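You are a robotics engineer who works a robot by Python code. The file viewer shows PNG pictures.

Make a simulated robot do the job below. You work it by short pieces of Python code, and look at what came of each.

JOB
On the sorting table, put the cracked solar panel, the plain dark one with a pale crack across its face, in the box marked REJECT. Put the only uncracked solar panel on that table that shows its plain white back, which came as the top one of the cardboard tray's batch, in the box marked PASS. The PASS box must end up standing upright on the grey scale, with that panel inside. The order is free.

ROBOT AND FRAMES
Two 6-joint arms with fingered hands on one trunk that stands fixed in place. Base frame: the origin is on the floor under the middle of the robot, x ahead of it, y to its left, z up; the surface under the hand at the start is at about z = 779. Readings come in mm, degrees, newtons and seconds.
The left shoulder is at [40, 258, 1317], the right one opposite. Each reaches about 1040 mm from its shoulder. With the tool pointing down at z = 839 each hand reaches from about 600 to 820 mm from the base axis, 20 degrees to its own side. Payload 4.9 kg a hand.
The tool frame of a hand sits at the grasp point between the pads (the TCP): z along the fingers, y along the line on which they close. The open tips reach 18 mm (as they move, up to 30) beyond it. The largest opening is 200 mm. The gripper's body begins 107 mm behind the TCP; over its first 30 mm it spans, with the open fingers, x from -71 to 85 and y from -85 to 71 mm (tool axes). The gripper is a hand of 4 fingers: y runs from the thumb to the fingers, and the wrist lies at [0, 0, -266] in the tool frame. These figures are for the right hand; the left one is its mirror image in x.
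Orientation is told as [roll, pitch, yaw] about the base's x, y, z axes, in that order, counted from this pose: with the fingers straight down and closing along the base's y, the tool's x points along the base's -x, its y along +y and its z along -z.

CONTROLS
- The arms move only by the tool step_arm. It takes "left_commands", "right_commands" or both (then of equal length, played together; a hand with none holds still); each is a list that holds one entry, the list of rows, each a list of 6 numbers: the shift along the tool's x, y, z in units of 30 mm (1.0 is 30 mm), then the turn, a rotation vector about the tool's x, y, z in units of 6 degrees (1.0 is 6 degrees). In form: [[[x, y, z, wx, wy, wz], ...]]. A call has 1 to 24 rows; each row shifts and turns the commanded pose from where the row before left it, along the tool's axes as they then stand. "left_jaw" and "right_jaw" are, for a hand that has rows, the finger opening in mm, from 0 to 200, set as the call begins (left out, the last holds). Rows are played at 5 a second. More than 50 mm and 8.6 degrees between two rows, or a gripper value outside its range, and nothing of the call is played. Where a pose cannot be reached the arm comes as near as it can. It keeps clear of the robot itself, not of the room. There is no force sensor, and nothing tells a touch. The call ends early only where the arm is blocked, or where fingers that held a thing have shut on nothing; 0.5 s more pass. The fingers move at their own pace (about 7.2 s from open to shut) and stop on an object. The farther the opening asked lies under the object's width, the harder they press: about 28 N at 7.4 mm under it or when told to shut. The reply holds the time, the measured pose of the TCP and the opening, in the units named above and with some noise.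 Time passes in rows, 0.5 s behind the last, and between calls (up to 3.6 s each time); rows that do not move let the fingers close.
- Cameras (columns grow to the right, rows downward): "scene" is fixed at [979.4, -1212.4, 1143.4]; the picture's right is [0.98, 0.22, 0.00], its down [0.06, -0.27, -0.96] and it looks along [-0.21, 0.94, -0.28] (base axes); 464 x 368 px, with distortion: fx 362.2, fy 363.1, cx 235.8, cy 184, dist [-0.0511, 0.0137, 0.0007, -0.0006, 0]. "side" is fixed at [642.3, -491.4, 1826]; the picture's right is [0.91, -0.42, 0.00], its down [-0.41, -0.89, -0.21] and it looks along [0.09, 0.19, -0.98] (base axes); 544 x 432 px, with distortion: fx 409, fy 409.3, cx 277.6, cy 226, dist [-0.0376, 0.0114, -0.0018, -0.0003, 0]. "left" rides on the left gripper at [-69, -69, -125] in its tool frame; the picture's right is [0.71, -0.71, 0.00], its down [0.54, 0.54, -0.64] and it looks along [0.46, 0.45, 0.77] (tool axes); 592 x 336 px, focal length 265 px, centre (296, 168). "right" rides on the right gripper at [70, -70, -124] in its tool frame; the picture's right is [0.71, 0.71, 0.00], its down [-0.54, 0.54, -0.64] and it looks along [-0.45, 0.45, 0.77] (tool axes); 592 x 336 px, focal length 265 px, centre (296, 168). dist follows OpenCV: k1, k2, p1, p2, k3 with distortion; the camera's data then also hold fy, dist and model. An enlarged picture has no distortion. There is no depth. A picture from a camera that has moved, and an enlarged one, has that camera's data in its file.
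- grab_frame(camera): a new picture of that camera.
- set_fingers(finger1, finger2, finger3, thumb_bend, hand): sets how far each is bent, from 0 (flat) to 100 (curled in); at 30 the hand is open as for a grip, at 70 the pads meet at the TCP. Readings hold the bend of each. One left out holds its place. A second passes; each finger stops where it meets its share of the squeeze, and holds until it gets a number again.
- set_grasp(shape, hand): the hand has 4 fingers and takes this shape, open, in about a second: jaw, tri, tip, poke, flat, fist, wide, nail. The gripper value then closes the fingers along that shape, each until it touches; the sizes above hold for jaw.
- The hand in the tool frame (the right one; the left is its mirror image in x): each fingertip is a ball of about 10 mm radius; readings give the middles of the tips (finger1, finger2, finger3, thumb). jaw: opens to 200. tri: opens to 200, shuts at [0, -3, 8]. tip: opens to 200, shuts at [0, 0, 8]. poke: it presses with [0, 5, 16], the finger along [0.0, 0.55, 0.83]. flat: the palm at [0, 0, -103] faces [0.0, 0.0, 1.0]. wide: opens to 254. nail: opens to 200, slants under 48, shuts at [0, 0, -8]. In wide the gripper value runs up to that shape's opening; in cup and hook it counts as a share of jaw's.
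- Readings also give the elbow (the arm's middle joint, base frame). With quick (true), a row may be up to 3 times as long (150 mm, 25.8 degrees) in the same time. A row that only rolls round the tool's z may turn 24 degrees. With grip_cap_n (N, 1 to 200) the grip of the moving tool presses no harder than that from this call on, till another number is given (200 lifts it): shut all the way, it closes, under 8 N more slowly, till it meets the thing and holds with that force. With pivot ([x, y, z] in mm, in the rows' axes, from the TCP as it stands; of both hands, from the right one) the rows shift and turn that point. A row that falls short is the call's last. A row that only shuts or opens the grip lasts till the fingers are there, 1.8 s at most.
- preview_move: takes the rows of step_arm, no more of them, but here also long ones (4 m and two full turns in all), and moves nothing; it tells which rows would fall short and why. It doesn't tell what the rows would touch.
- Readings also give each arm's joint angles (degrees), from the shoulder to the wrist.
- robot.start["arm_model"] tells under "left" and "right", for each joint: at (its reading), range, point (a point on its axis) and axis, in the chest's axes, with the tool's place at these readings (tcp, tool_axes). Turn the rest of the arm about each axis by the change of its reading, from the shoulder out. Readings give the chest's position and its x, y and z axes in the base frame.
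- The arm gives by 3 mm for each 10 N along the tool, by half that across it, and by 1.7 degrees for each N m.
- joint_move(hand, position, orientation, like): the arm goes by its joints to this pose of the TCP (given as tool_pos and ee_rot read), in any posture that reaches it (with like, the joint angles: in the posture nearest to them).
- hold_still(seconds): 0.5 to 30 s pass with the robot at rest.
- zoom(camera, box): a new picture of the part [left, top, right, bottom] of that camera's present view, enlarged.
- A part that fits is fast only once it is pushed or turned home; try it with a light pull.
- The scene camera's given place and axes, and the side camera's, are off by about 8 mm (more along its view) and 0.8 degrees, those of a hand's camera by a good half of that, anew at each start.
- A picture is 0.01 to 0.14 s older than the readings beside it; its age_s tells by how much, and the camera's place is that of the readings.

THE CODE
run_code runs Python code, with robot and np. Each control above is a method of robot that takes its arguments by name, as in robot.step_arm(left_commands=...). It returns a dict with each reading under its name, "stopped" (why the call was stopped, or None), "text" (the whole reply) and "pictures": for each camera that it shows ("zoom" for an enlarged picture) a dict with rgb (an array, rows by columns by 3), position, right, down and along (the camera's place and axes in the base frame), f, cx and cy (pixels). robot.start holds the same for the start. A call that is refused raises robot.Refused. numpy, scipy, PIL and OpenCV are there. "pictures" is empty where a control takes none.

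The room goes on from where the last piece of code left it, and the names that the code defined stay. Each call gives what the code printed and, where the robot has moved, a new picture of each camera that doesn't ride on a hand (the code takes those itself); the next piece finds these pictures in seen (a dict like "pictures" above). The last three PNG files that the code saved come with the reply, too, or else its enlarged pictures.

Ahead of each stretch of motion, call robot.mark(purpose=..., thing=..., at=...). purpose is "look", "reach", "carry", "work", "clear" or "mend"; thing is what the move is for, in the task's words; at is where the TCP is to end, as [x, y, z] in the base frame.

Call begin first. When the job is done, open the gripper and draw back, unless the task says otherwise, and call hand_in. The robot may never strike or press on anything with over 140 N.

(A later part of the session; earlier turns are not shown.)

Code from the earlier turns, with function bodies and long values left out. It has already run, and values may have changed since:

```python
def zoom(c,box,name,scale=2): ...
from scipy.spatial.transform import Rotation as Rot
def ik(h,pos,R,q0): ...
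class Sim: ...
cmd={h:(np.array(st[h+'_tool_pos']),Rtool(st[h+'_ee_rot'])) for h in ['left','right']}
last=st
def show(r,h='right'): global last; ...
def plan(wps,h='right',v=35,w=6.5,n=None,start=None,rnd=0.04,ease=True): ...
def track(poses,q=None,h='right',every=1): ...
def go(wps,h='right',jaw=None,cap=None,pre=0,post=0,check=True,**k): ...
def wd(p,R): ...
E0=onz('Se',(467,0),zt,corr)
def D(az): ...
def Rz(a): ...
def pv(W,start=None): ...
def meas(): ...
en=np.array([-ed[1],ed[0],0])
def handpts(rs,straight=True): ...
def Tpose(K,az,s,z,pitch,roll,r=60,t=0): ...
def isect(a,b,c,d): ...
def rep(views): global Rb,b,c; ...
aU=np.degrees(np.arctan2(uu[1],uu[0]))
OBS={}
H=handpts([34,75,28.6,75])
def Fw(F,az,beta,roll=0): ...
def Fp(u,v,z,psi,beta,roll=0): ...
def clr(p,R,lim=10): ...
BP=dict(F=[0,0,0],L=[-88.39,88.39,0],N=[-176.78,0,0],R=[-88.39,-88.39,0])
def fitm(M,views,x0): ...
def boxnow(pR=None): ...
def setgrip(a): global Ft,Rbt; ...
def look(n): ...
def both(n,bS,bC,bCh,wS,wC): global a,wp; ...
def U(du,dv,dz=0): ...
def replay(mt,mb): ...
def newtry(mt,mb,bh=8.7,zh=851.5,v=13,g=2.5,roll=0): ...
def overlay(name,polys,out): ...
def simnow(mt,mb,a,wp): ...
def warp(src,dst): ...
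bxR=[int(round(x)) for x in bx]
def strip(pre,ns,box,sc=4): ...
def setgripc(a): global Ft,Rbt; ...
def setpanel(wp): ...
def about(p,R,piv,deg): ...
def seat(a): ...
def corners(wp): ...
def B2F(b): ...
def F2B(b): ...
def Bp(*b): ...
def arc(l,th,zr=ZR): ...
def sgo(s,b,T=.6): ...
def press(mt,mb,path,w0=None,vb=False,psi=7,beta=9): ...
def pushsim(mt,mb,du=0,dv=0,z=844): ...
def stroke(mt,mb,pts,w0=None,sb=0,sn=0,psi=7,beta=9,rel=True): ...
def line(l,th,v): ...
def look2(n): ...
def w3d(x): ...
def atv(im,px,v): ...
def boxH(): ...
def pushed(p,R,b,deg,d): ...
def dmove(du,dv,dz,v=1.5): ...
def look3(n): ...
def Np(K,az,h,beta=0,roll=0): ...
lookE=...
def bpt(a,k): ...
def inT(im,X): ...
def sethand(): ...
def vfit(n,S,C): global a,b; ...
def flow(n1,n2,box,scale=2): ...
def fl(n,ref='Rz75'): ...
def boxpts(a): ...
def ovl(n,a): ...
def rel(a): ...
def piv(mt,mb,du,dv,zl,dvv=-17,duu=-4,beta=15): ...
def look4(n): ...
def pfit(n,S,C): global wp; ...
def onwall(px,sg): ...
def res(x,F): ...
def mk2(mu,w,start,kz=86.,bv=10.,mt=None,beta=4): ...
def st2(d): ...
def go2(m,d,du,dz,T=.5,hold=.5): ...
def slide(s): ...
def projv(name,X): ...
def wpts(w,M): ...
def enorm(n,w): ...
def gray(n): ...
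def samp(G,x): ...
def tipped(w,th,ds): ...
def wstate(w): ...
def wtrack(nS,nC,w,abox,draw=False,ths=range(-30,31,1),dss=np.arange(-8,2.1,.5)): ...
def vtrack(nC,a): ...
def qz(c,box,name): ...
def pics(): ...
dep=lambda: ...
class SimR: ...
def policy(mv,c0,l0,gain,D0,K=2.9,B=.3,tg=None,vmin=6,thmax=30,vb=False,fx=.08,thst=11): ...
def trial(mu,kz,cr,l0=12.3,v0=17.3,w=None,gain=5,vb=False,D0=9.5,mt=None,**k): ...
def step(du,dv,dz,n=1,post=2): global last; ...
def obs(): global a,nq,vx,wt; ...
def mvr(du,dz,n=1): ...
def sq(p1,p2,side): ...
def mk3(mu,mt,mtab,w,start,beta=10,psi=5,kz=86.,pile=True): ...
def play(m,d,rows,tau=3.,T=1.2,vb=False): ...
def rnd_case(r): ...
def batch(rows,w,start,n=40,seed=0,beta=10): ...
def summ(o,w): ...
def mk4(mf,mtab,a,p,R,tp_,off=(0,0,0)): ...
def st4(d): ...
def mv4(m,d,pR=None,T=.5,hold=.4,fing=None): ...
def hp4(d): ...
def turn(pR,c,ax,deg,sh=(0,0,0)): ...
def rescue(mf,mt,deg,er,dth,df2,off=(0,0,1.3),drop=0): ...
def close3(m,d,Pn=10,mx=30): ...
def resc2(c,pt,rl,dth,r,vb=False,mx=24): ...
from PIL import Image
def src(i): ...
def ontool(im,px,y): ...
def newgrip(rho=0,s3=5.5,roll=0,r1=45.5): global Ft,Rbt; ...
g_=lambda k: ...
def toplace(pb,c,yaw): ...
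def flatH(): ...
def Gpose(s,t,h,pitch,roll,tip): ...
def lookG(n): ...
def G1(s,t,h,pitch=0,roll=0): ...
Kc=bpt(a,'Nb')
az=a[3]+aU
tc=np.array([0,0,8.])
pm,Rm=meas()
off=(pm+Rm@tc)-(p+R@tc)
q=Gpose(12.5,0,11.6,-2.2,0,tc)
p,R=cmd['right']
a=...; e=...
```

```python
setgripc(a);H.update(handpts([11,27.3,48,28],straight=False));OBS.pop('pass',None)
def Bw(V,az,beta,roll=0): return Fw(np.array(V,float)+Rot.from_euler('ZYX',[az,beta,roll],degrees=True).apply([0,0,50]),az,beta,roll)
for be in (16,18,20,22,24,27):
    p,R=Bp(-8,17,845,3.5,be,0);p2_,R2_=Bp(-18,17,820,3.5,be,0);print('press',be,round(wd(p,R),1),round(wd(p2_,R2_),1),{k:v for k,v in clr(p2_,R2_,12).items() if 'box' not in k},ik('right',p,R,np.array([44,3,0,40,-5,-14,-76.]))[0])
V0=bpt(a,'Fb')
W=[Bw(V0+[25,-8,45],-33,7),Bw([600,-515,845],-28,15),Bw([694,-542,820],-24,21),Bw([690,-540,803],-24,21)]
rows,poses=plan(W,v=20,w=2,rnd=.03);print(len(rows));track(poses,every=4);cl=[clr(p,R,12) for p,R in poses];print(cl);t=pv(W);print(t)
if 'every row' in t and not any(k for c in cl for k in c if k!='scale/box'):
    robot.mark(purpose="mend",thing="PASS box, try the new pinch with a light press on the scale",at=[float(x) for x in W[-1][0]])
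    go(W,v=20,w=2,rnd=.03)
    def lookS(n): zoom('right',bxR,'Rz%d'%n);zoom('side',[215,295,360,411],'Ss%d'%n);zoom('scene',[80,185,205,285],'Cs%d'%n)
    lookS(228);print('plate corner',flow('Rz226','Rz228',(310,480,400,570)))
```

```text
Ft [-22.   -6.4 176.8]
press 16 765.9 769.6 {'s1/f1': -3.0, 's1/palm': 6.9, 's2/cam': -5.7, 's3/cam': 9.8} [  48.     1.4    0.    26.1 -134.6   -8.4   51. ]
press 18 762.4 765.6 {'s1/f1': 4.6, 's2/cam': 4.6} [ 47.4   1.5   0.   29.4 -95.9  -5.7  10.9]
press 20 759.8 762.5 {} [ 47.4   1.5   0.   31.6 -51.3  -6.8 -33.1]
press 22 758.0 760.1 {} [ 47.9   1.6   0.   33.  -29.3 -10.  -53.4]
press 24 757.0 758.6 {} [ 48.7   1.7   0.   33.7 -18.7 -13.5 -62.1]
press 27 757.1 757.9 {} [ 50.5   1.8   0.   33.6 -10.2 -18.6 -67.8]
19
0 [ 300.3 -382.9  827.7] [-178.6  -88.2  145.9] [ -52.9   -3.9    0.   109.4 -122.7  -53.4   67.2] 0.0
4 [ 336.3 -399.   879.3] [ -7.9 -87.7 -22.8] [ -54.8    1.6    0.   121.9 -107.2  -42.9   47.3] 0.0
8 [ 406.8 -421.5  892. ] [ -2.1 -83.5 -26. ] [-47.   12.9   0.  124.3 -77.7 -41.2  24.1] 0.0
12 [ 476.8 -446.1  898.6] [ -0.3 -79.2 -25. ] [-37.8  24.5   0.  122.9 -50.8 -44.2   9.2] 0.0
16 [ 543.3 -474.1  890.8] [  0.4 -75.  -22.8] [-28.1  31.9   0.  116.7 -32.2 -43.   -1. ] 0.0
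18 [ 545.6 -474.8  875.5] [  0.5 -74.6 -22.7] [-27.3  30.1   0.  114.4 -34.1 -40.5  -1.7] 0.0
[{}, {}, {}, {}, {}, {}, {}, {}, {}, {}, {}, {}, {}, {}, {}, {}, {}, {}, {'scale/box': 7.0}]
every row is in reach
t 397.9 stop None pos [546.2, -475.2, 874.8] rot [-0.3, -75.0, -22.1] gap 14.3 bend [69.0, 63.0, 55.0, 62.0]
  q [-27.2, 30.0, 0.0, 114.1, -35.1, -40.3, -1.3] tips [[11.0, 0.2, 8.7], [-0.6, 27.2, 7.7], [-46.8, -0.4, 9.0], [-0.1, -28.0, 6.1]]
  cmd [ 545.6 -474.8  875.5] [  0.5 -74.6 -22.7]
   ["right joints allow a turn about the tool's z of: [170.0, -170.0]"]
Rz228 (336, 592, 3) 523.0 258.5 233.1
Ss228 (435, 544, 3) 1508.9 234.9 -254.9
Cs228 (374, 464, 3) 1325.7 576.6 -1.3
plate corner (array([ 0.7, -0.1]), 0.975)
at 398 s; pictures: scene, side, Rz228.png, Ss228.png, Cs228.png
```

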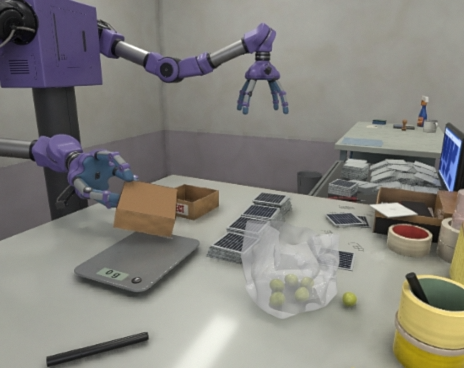

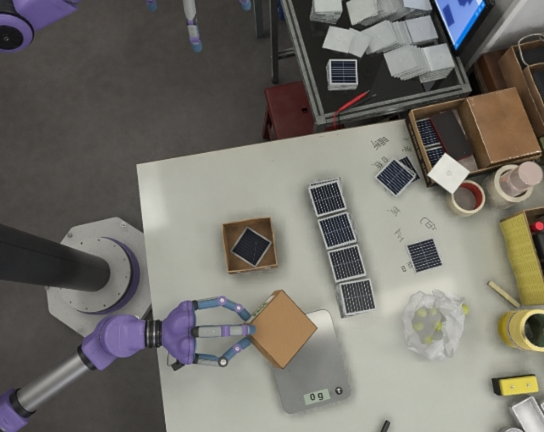

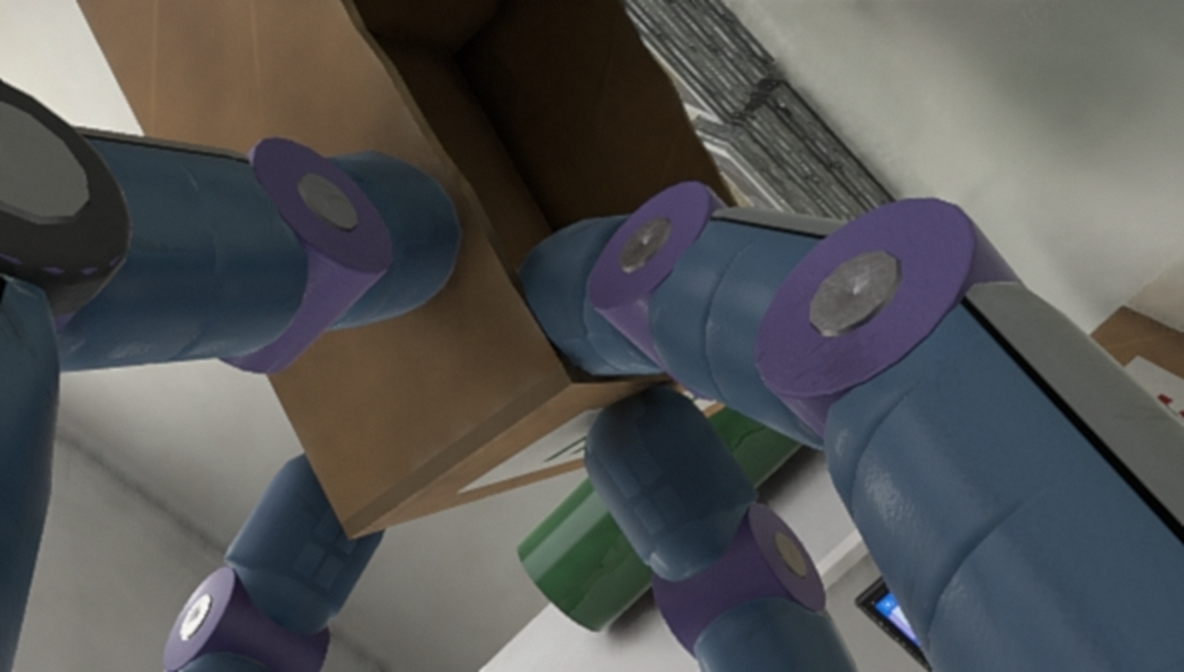

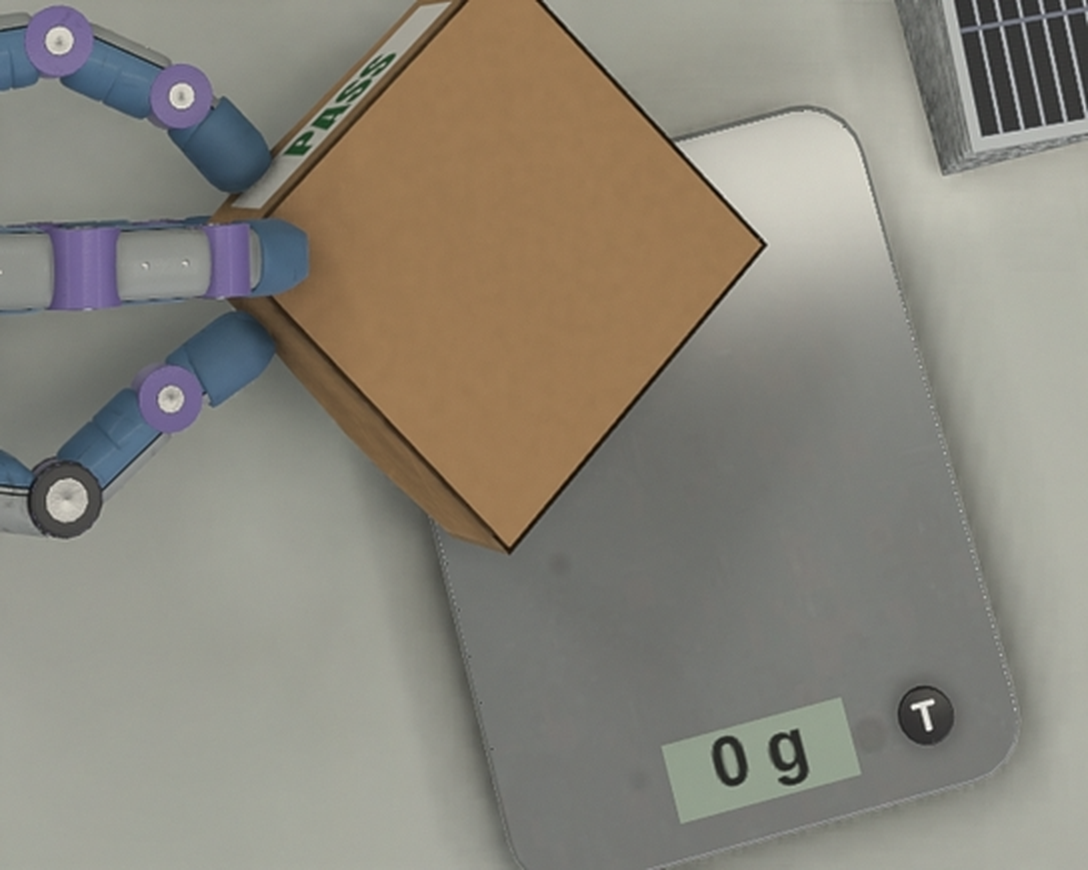

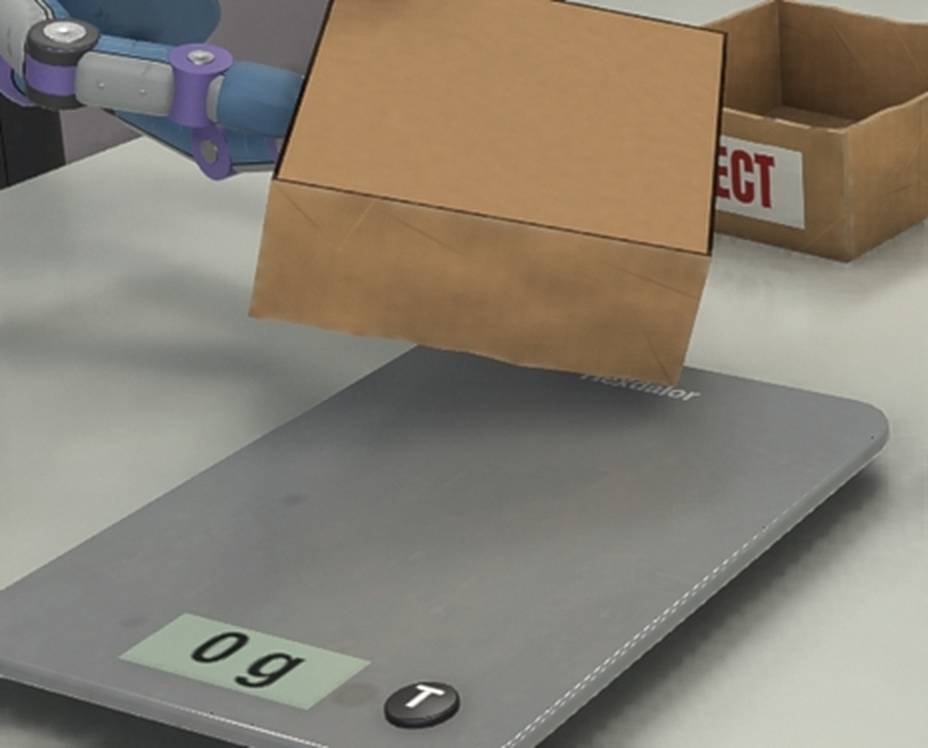

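```python
SL=[]
def spress(dz,n=2):
    p,R=cmd['right'];d=np.array([0,0,dz])+.42*dz*D(-24);r=robot.step_arm(right_commands=[[[float(x) for x in R.T@d/30/n]+[0.,0.,0.]]*n+[[0.]*6]*3]);cmd['right']=(p+d,R)
    global last;last=r;k=len(SL)
    qz('side',[295,380,345,412],'Dp%d'%k);qz('right',bxR,'Rs%d'%k);qz('scene',[140,205,190,245],'Cv%d'%k)
    SL.append((bpt(boxnow(cmd['right']),'Fb')[2],bpt(boxnow(),'Fb')[2]));print(k,r['time'],np.round(SL[-1],1),r['right_fingertips'],flow('Rz228','Rs%d'%k,(330,490,385,545))[0],flow('Rz228','Rs%d'%k,(165,570,240,660))[0])
def smont():
    n=len(SL);M_=Image.new('RGB',(380*n,240+306+380))
    for k in range(n):
        M_.paste(Image.fromarray(g_('Dp%d'%k)).resize((380,240)),(380*k,0));M_.paste(Image.fromarray(g_('Cv%d'%k)).resize((380,306)),(380*k,240));M_.paste(Image.fromarray(g_('Rs%d'%k)[70:336,70:336]).resize((380,380)),(380*k,546))
    M_.save('seq.png')
spress(-13,3);spress(-7);smont()
```

```text
0 399.5 [790.  790.1] [[11.0, 0.2, 8.7], [0.0, 28.6, 9.2], [-48.9, -0.3, 6.5], [-0.2, -26.5, 9.8]] [1. 8.] [ 0.3 18.5]
Traceback (most recent call last):
  File "code281", line 12, in <module>
    spress(-13,3);spress(-7);smont()
                  ~~~~~~^^^^
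  File "code281", line 6, in spress
    SL.append((bpt(boxnow(cmd['right']),'Fb')[2],bpt(boxnow(),'Fb')[2]));print(k,r['time'],np.round(SL[-1],1),r['right_fingertips'],flow('Rz228','Rs%d'%k,(330,490,385,545))[0],flow('Rz228','Rs%d'%k,(165,570,240,660))[0])
                                                                                                                                    ~~~~^^^^^^^^^^^^^^^^^^^^^^^^^^^^^^^^^^^^
  File "code162", line 8, in flow
    cc,M=cv2.findTransformECC(A[y0:y1,x0:x1],B,M,cv2.MOTION_TRANSLATION,(3,100,1e-5),None,3)
         ~~~~~~~~~~~~~~~~~~~~^^^^^^^^^^^^^^^^^^^^^^^^^^^^^^^^^^^^^^^^^^^^^^^^^^^^^^^^^^^^^^^
cv2.error: OpenCV(4.12.0) /io/opencv/modules/video/src/ecc.cpp:589: error: (-7:Iterations do not converge) The algorithm stopped before its convergence. The correlation is going to be minimized. Images may be uncorrelated or non-overlapped in function 'findTransformECC'
at 401 s; pictures: scene, side, 1069_zoom.png, 1070_zoom.png, 1071_zoom.png
```

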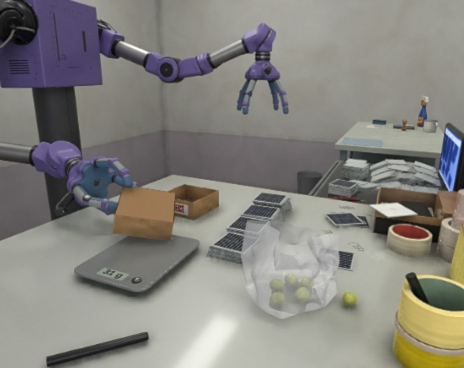

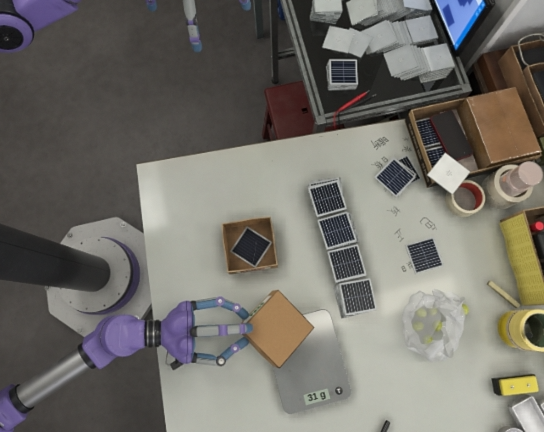

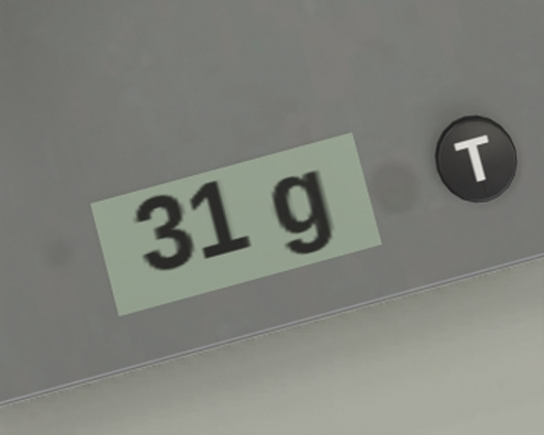

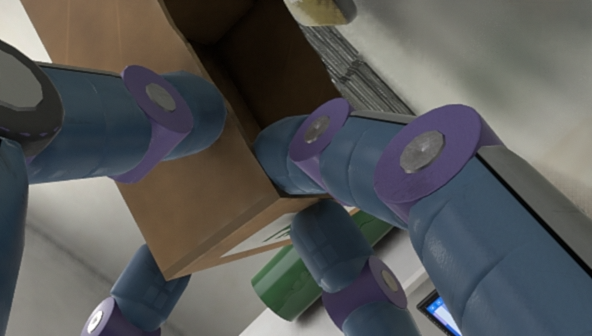

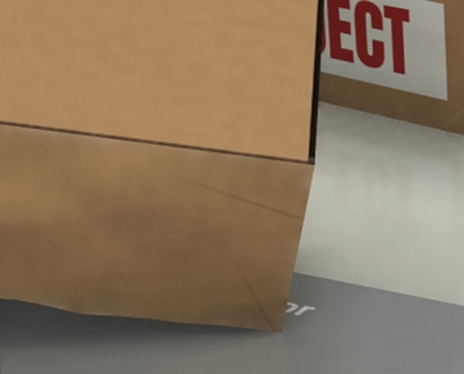

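```python
print(SL,last['right_fingertips']);smont()
M_=Image.new('RGB',(1500,640))
for i,n in enumerate(['Rz228','Rs0','Rs1']): M_.paste(Image.fromarray(g_(n)).resize((1184,672),Image.LANCZOS).crop((140,32,640,672)),(500*i,0))
M_.save('seq2.png');zoom('scene',[60,140,160,220],'Ch229')
```

```text
[(np.float64(790.0000000000001), np.float64(790.0963725987915)), (np.float64(783.0000000000001), np.float64(781.5852013078187))] [[8.8, -0.5, 7.2], [-2.8, 29.1, 9.9], [-52.4, 2.3, 8.0], [-0.4, -28.4, 8.4]]
Ch229 (374, 464, 3) 1648.9 809.4 205.3
at 401 s; pictures: seq.png, seq2.png, Ch229.png
```

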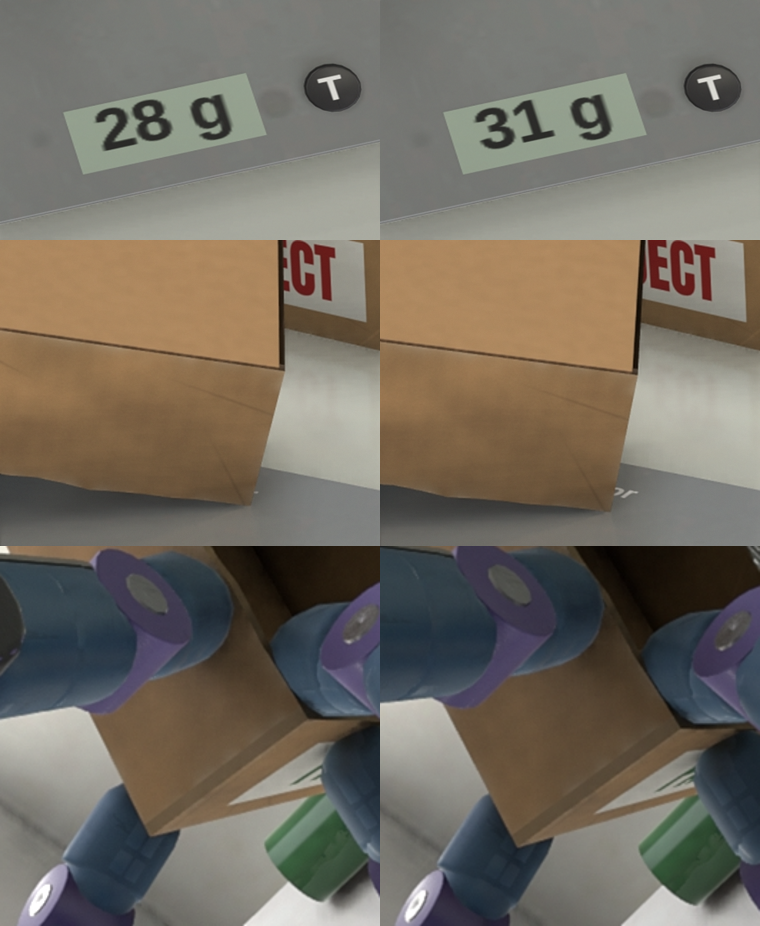

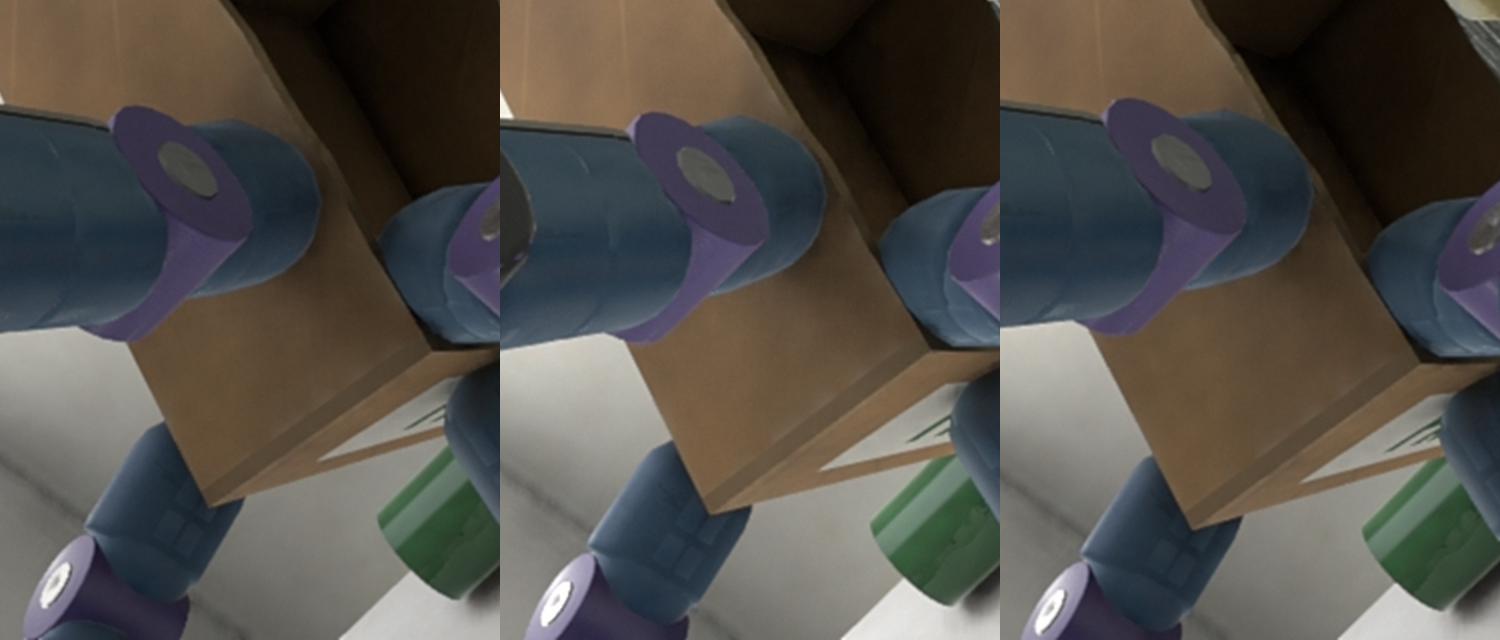

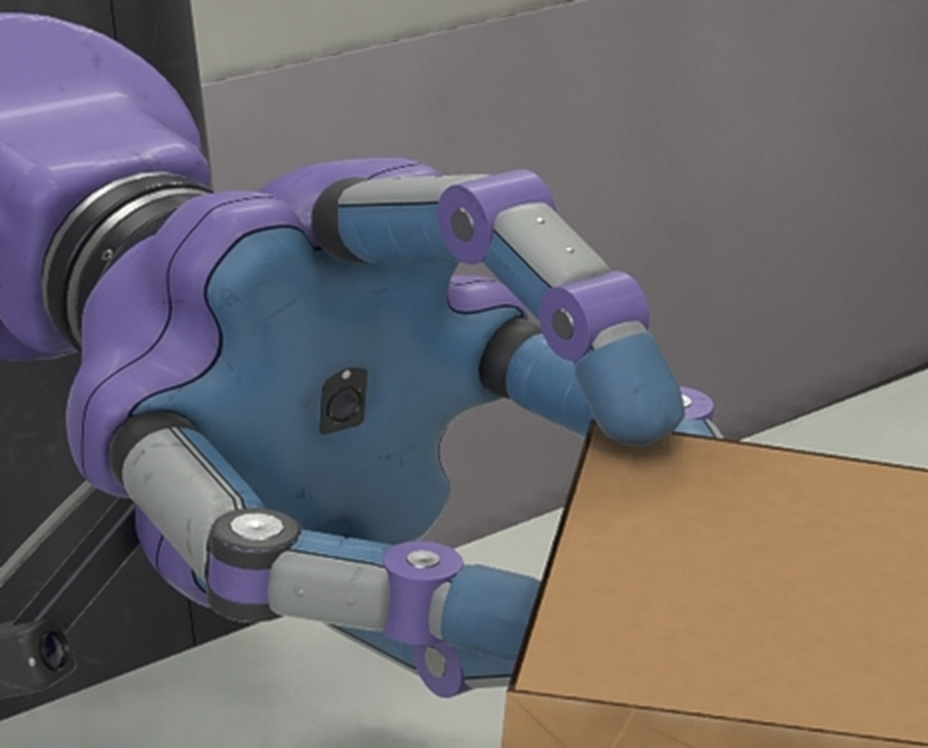

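```python
def spress(dz,n=2,post=3):
    p,R=cmd['right'];d=np.array([0,0,dz])+.42*dz*D(-24);r=robot.step_arm(right_commands=[[[float(x) for x in R.T@d/30/n]+[0.,0.,0.]]*n+[[0.]*6]*post]);cmd['right']=(p+d,R)
    global last;last=r;ssnap()
def ssnap():
    k=len(SL);r=last
    qz('side',[295,380,345,412],'Dp%d'%k);qz('right',bxR,'Rs%d'%k);qz('scene',[140,205,190,245],'Cv%d'%k)
    SL.append((bpt(boxnow(cmd['right']),'Fb')[2],bpt(boxnow(),'Fb')[2]));print(k,r['time'],np.round(SL[-1],1),r['right_fingertips'])
def smont(k0=0):
    n=len(SL)-k0;M_=Image.new('RGB',(380*n,240+306+380))
    for k in range(n):
        M_.paste(Image.fromarray(g_('Dp%d'%(k+k0))).resize((380,240)),(380*k,0));M_.paste(Image.fromarray(g_('Cv%d'%(k+k0))).resize((380,306)),(380*k,240));M_.paste(Image.fromarray(g_('Rs%d'%(k+k0))[10:336,70:396]).resize((380,380)),(380*k,546))
    M_.save('seq.png')
ssnap();spress(-7,2,0);ssnap();smont(1)
```

```text
2 401.0 [783.  781.6] [[8.8, -0.5, 7.2], [-2.8, 29.1, 9.9], [-52.4, 2.3, 8.0], [-0.4, -28.4, 8.4]]
3 401.9 [776.  775.6] [[10.9, 0.8, 9.3], [3.1, 28.1, 8.2], [-47.8, -0.3, 9.7], [0.2, -25.7, 8.5]]
4 401.9 [776.  775.6] [[10.9, 0.8, 9.3], [3.1, 28.1, 8.2], [-47.8, -0.3, 9.7], [0.2, -25.7, 8.5]]
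at 402 s; pictures: scene, side, seq.png
```

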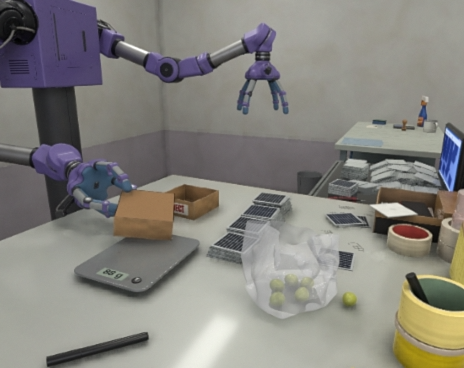

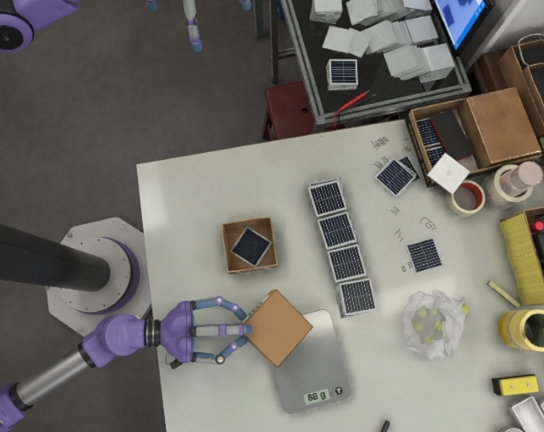

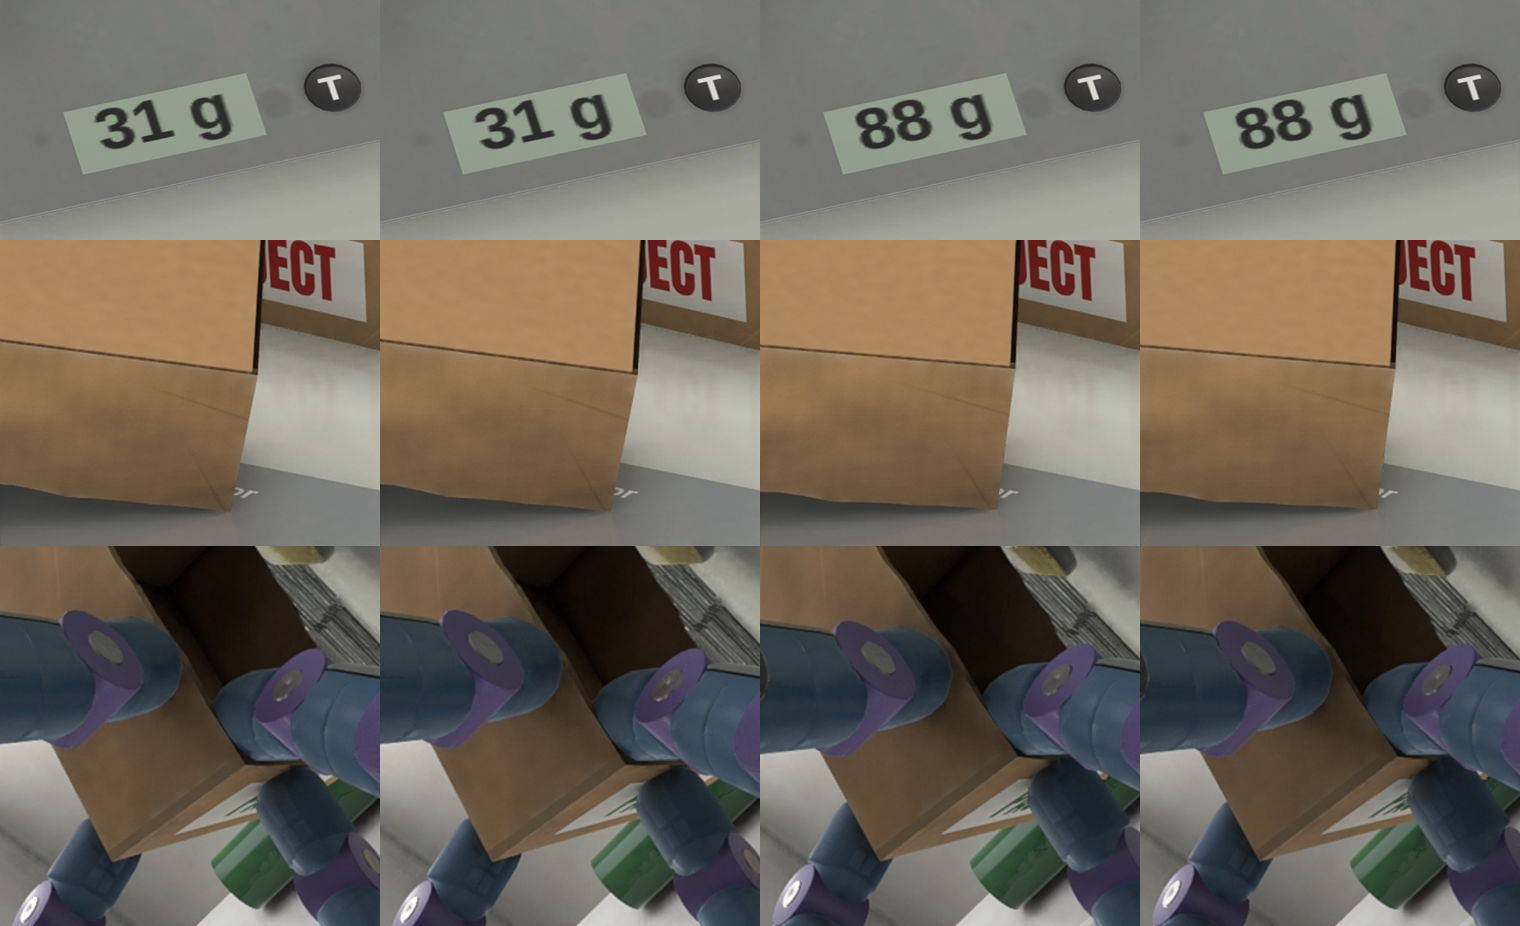

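```python
for i in range(3):
    last=robot.hold_still(seconds=.5);ssnap()
print(last['text']);smont(4)
```

```text
5 402.4 [776.  774.4] [[9.5, -0.5, 7.8], [-2.8, 28.3, 9.0], [-50.2, 1.5, 8.4], [-0.3, -30.5, 9.0]]
6 402.9 [776.  774.8] [[10.9, -0.6, 8.3], [-2.8, 28.3, 9.0], [-49.3, 2.1, 8.3], [-0.3, -30.5, 9.0]]
7 403.4 [776.  774.7] [[10.9, -0.6, 8.3], [-2.8, 28.3, 9.0], [-49.3, 2.1, 8.3], [-0.3, -30.5, 9.0]]
time: 403.4
left_tool_pos: [766.3, 236.8, 1025.8]
left_ee_rot: [-0.1, 0.0, -24.8]
left_finger_gap: 199.7
left_shape: jaw
left_bend: [30.0, 30.0, 30.0, 30.0]
left_fingertips: [[-109.9, 0.3, 8.3], [-0.2, 109.8, 7.7], [110.3, 0.2, 7.6], [-0.5, -109.9, 8.2]]
left_joint angles: [61.9, -1.9, 0.0, 50.4, 58.4, -147.0, 125.8]
left_elbow: [385.8, 245.2, 1168.0]
right_tool_pos: [536.9, -470.5, 847.4]
right_ee_rot: [0.0, -74.5, -22.3]
right_finger_gap: 16.7
right_shape: fingers
right_bend: [70.0, 62.0, 54.0, 63.0]
right_fingertips: [[10.9, -0.6, 8.3], [-2.8, 28.3, 9.0], [-49.3, 2.1, 8.3], [-0.3, -30.5, 9.0]]
right_joint angles: [-27.8, 26.6, 0.0, 111.3, -41.2, -36.8, 0.4]
right_elbow: [-87.1, -426.1, 1005.8]
chest position: [0.6, -0.3, 1317.4]
chest axes: [[1.0, 0.0, 0.0], [0.0, 1.0, 0.0], [0.0, 0.0, 1.0]]
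at 403 s; pictures: scene, side, seq.png
```

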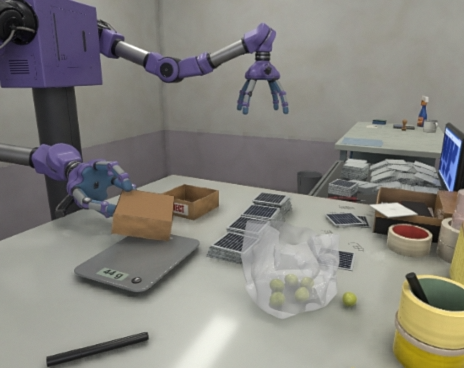

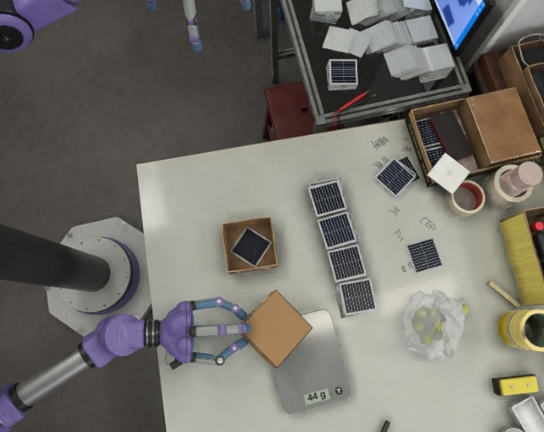

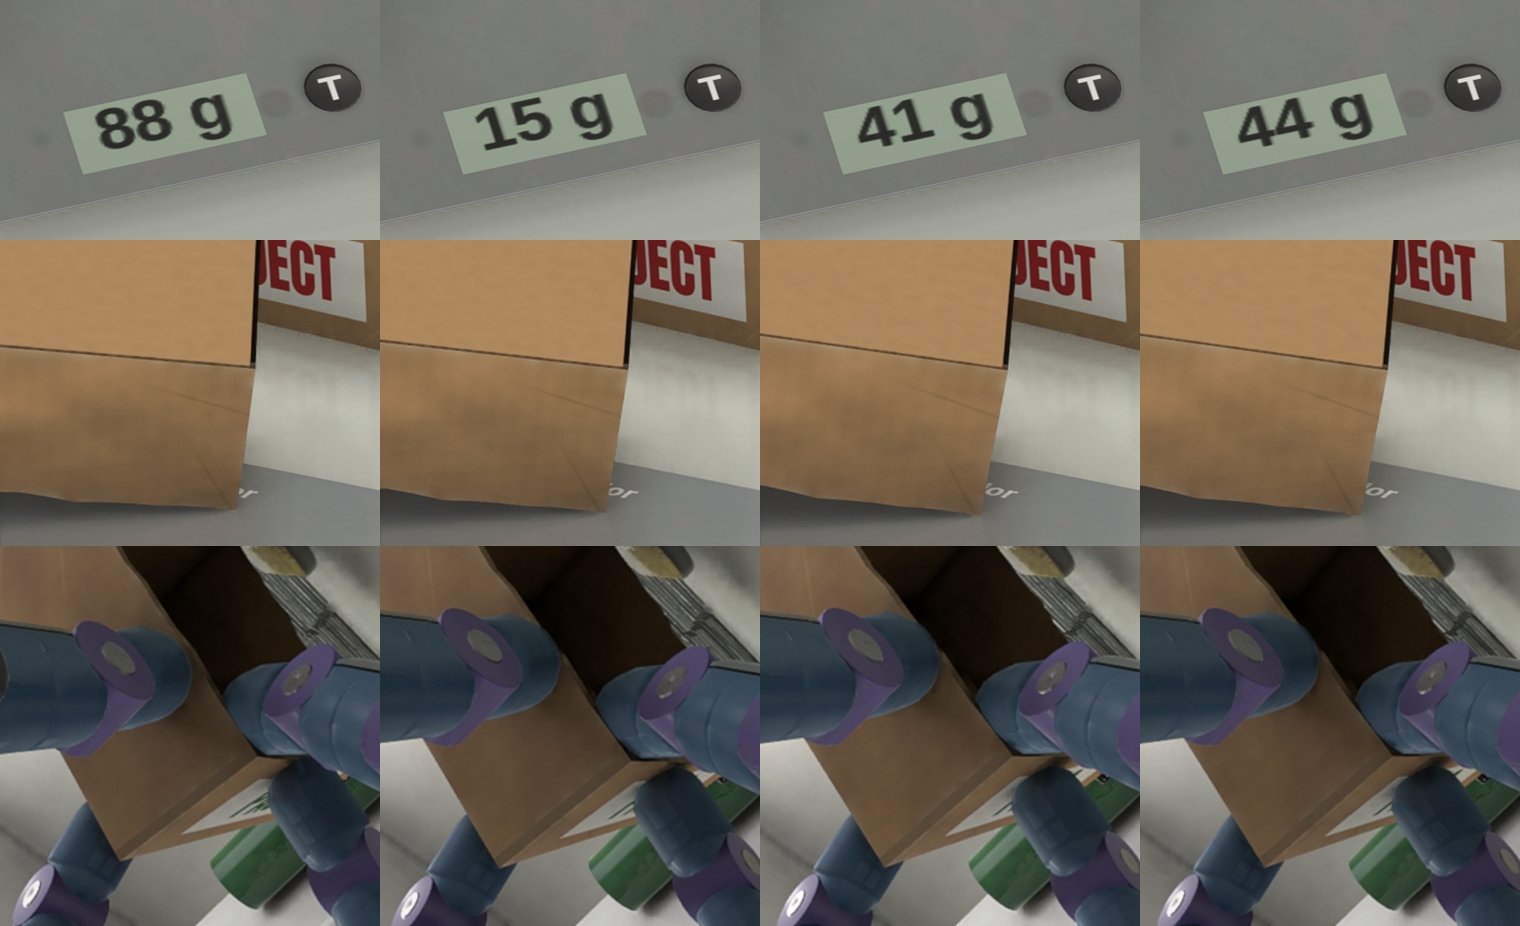

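```python
spress(34,5,2);last=robot.hold_still(seconds=.7);ssnap();smont(7);lookS(230)
```

```text
8 405.0 [810.  807.6] [[10.9, -0.6, 8.3], [-2.8, 28.3, 9.0], [-49.3, 2.1, 8.3], [-0.3, -30.5, 9.0]]
9 405.7 [810.  807.5] [[10.9, -0.6, 8.3], [-2.8, 28.3, 9.0], [-49.3, 2.1, 8.3], [-0.3, -30.5, 9.0]]
Rz230 (336, 592, 3) 523.0 258.5 233.1
Ss230 (435, 544, 3) 1508.9 234.9 -254.9
Cs230 (374, 464, 3) 1325.7 576.6 -1.3
at 406 s; pictures: scene, side, Rz230.png, Ss230.png, Cs230.png
```

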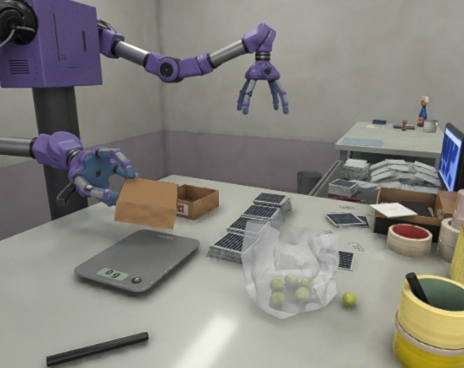

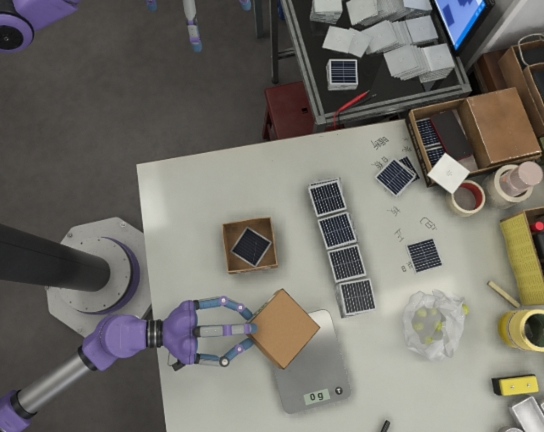

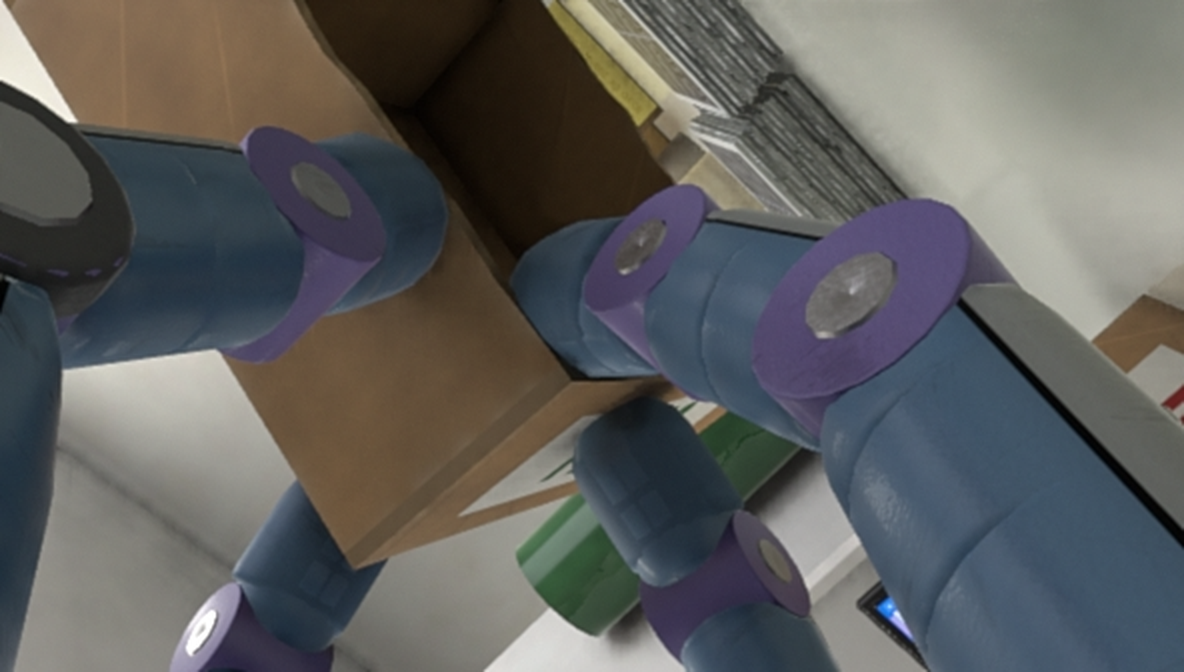

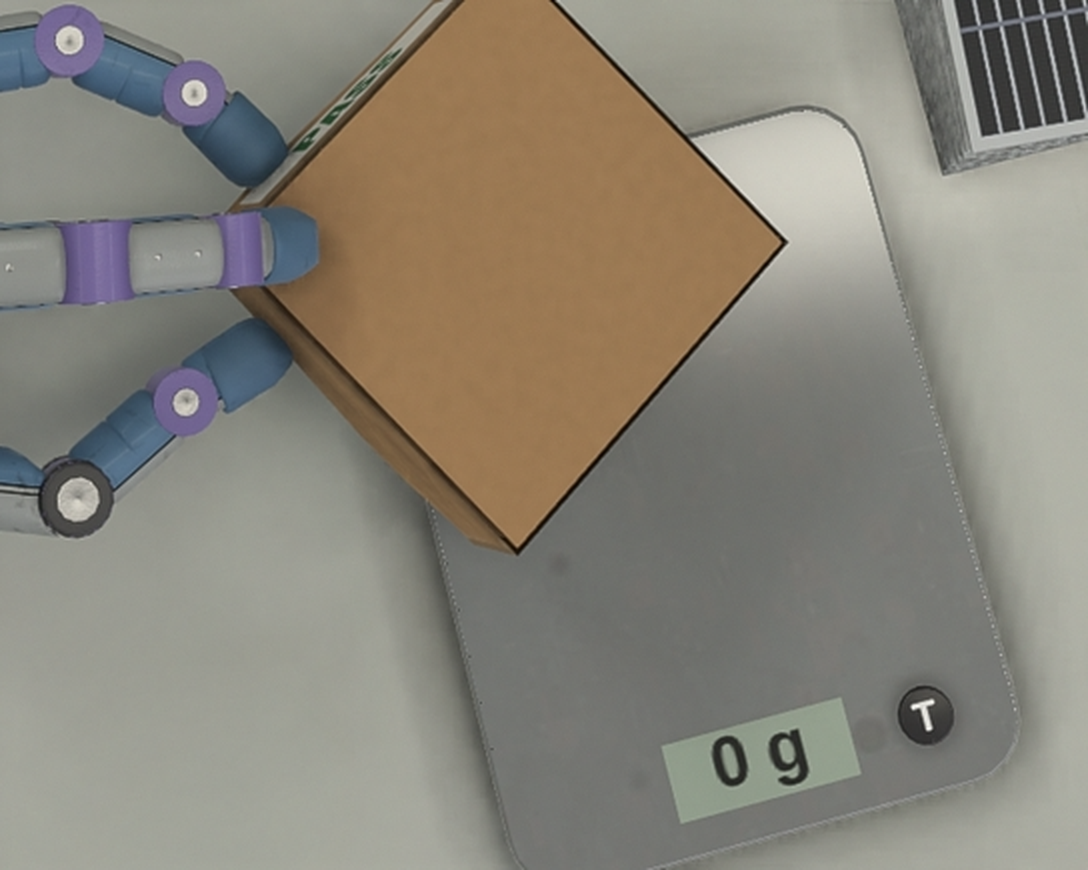

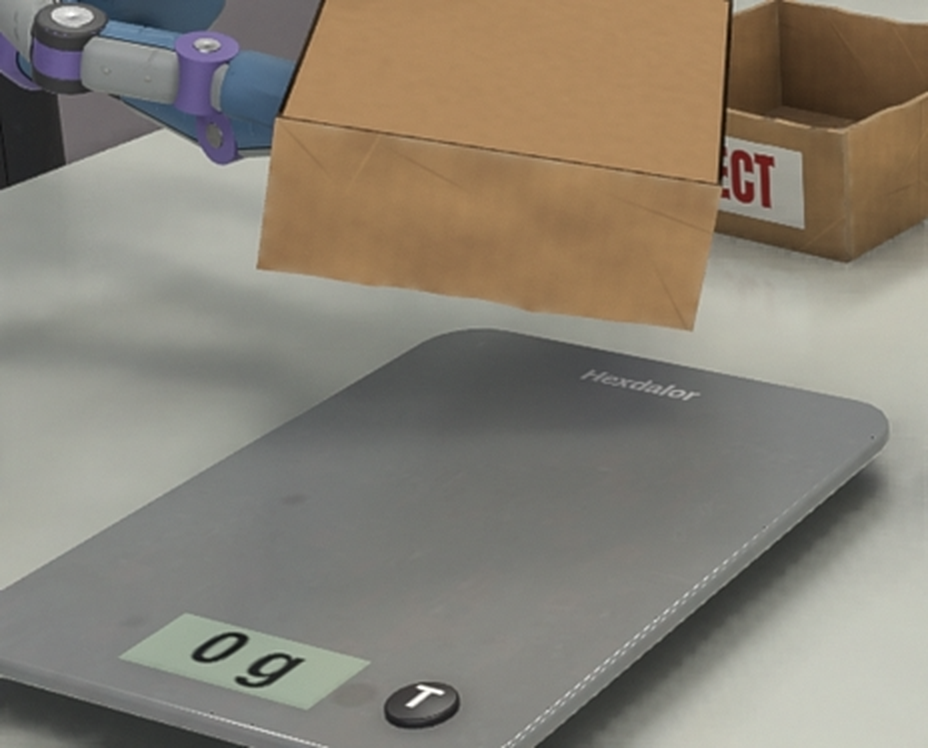

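```python
a0,e=fitm(BP,{'Ss228':dict(F=(768,245),R=(509,555)),'Cs228':dict(F=(712,256),L=(728,32),R=(272,179),Fb=(677,386),Rb=(248,317))},boxnow());print('before',a0,e,bpt(a0,'Fb'))
a,e=fitm(BP,{'Ss230':dict(F=(788,242),R=(516,555)),'Cs230':dict(F=(721,184),R=(277,116),Fb=(693,331),Rb=(257,269))},boxnow());print(a,e,bpt(a,'Fb'));seat(a);rel(a)
setgripc(a);zv=bpt(a,'Fb')[2]
spress(-(zv-797.5),4,0);spress(-13.5,2,0);last=robot.hold_still(seconds=.5);ssnap();smont(10)
```

```text
before [-384.8 -283.7  853.5  -12.9   20.5   -0.3] 1.2 [ 689.2 -541.   806.7]
[-380.4 -283.2  876.3  -13.3   14.4   -3.3] 1.2 [ 697.3 -545.8  828. ]
[array([ 14.4,   0.9, -50.7]), array([ 14.1,  29.1, -35.6]), array([15.5,  0.8,  9.6]), array([ 16.7, -29.5, -40.9])] side gaps [np.float64(0.6400785802492912), np.float64(-0.9827299156262175)]
N,Nb in tool [array([-39.4,   1.6,  -7. ]), array([10.5, -0.8, -6.1])] yaw,-rho,roll [-2.6 -1.2 -2.6]
Ft [-41.1  -6.  172.2]
10 406.9 [797.5 793.7] [[10.9, -0.6, 8.3], [-2.8, 28.3, 9.0], [-49.3, 2.1, 8.3], [-0.3, -30.5, 9.0]]
11 407.8 [784.  783.2] [[11.6, 1.5, 8.1], [1.5, 28.2, 8.2], [-50.0, -1.2, 8.9], [0.4, -28.4, 8.2]]
12 408.3 [784.  782.4] [[11.2, 2.5, 9.4], [3.9, 28.7, 7.9], [-50.1, -3.2, 9.4], [0.0, -23.3, 6.7]]
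at 408 s; pictures: scene, side, seq.png
```

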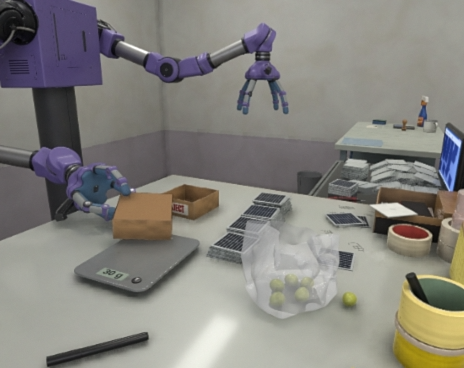

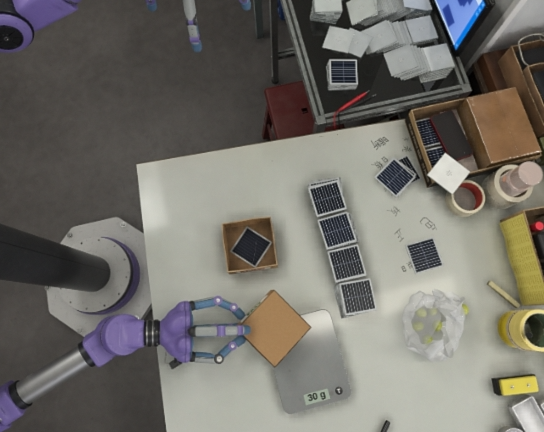

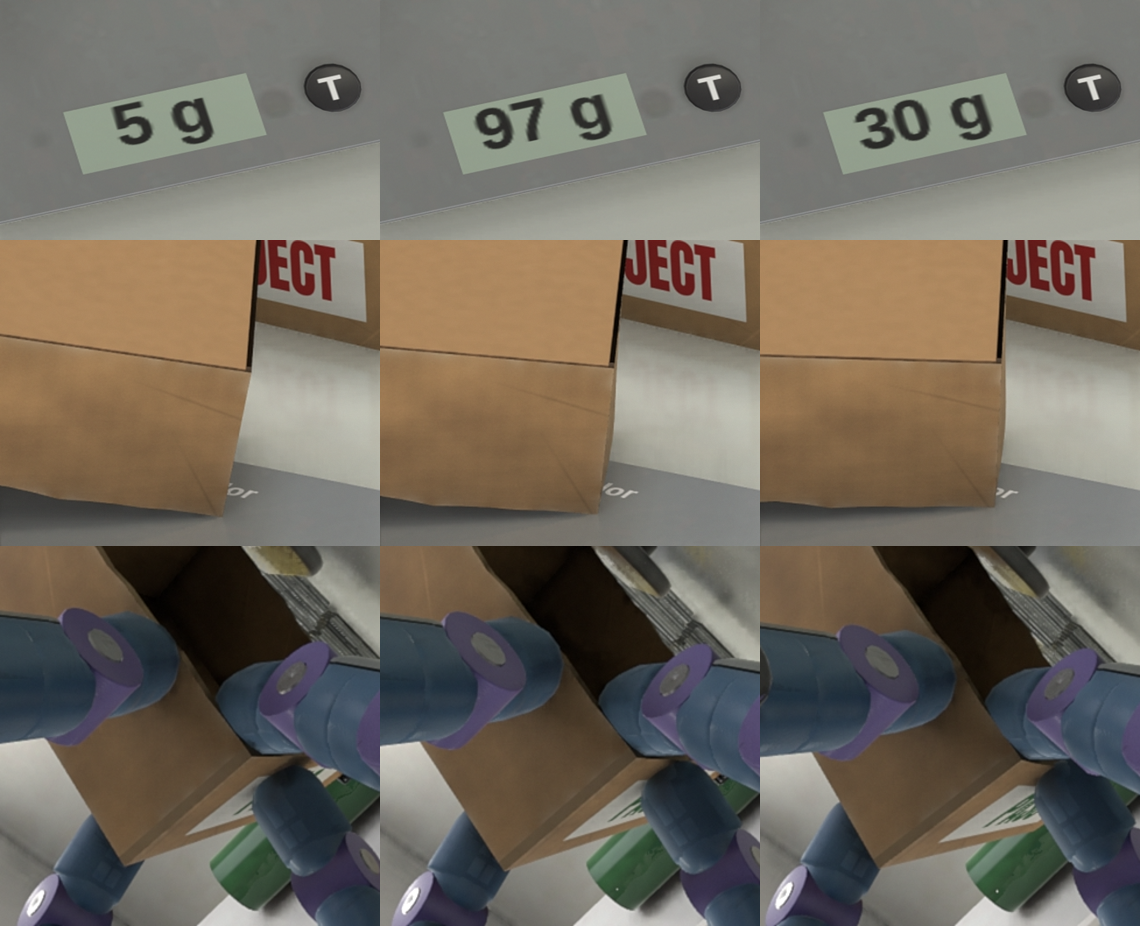

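```python
spress(24,3,2);last=robot.hold_still(seconds=1);ssnap();print(flow('Rs13','Rs14',(310,480,400,590)),flow('Cv13','Cv14',(400,200,700,600)))
def lookS(n): zoom('right',bxR,'Rz%d'%n);zoom('side',[215,275,360,391],'Ss%d'%n);zoom('scene',[80,160,205,260],'Cs%d'%n)
lookS(231)
```

```text
13 409.7 [808.  805.9] [[9.9, 0.9, 7.9], [4.9, 30.0, 8.1], [-49.4, -5.3, 8.4], [-0.2, -21.8, 5.2]]
14 410.7 [808.  806.2] [[11.4, -0.8, 8.4], [-0.7, 24.4, 6.5], [-47.7, 1.4, 9.4], [-0.8, -31.9, 10.0]]
(array([43. , 15.5]), 0.974) (array([-57.1, -10. ]), 0.754)
Rz231 (336, 592, 3) 523.0 258.5 233.1
Ss231 (435, 544, 3) 1514.4 234.8 -181.5
Cs231 (374, 464, 3) 1327.5 576.7 90.8
at 411 s; pictures: scene, side, Rz231.png, Ss231.png, Cs231.png
```

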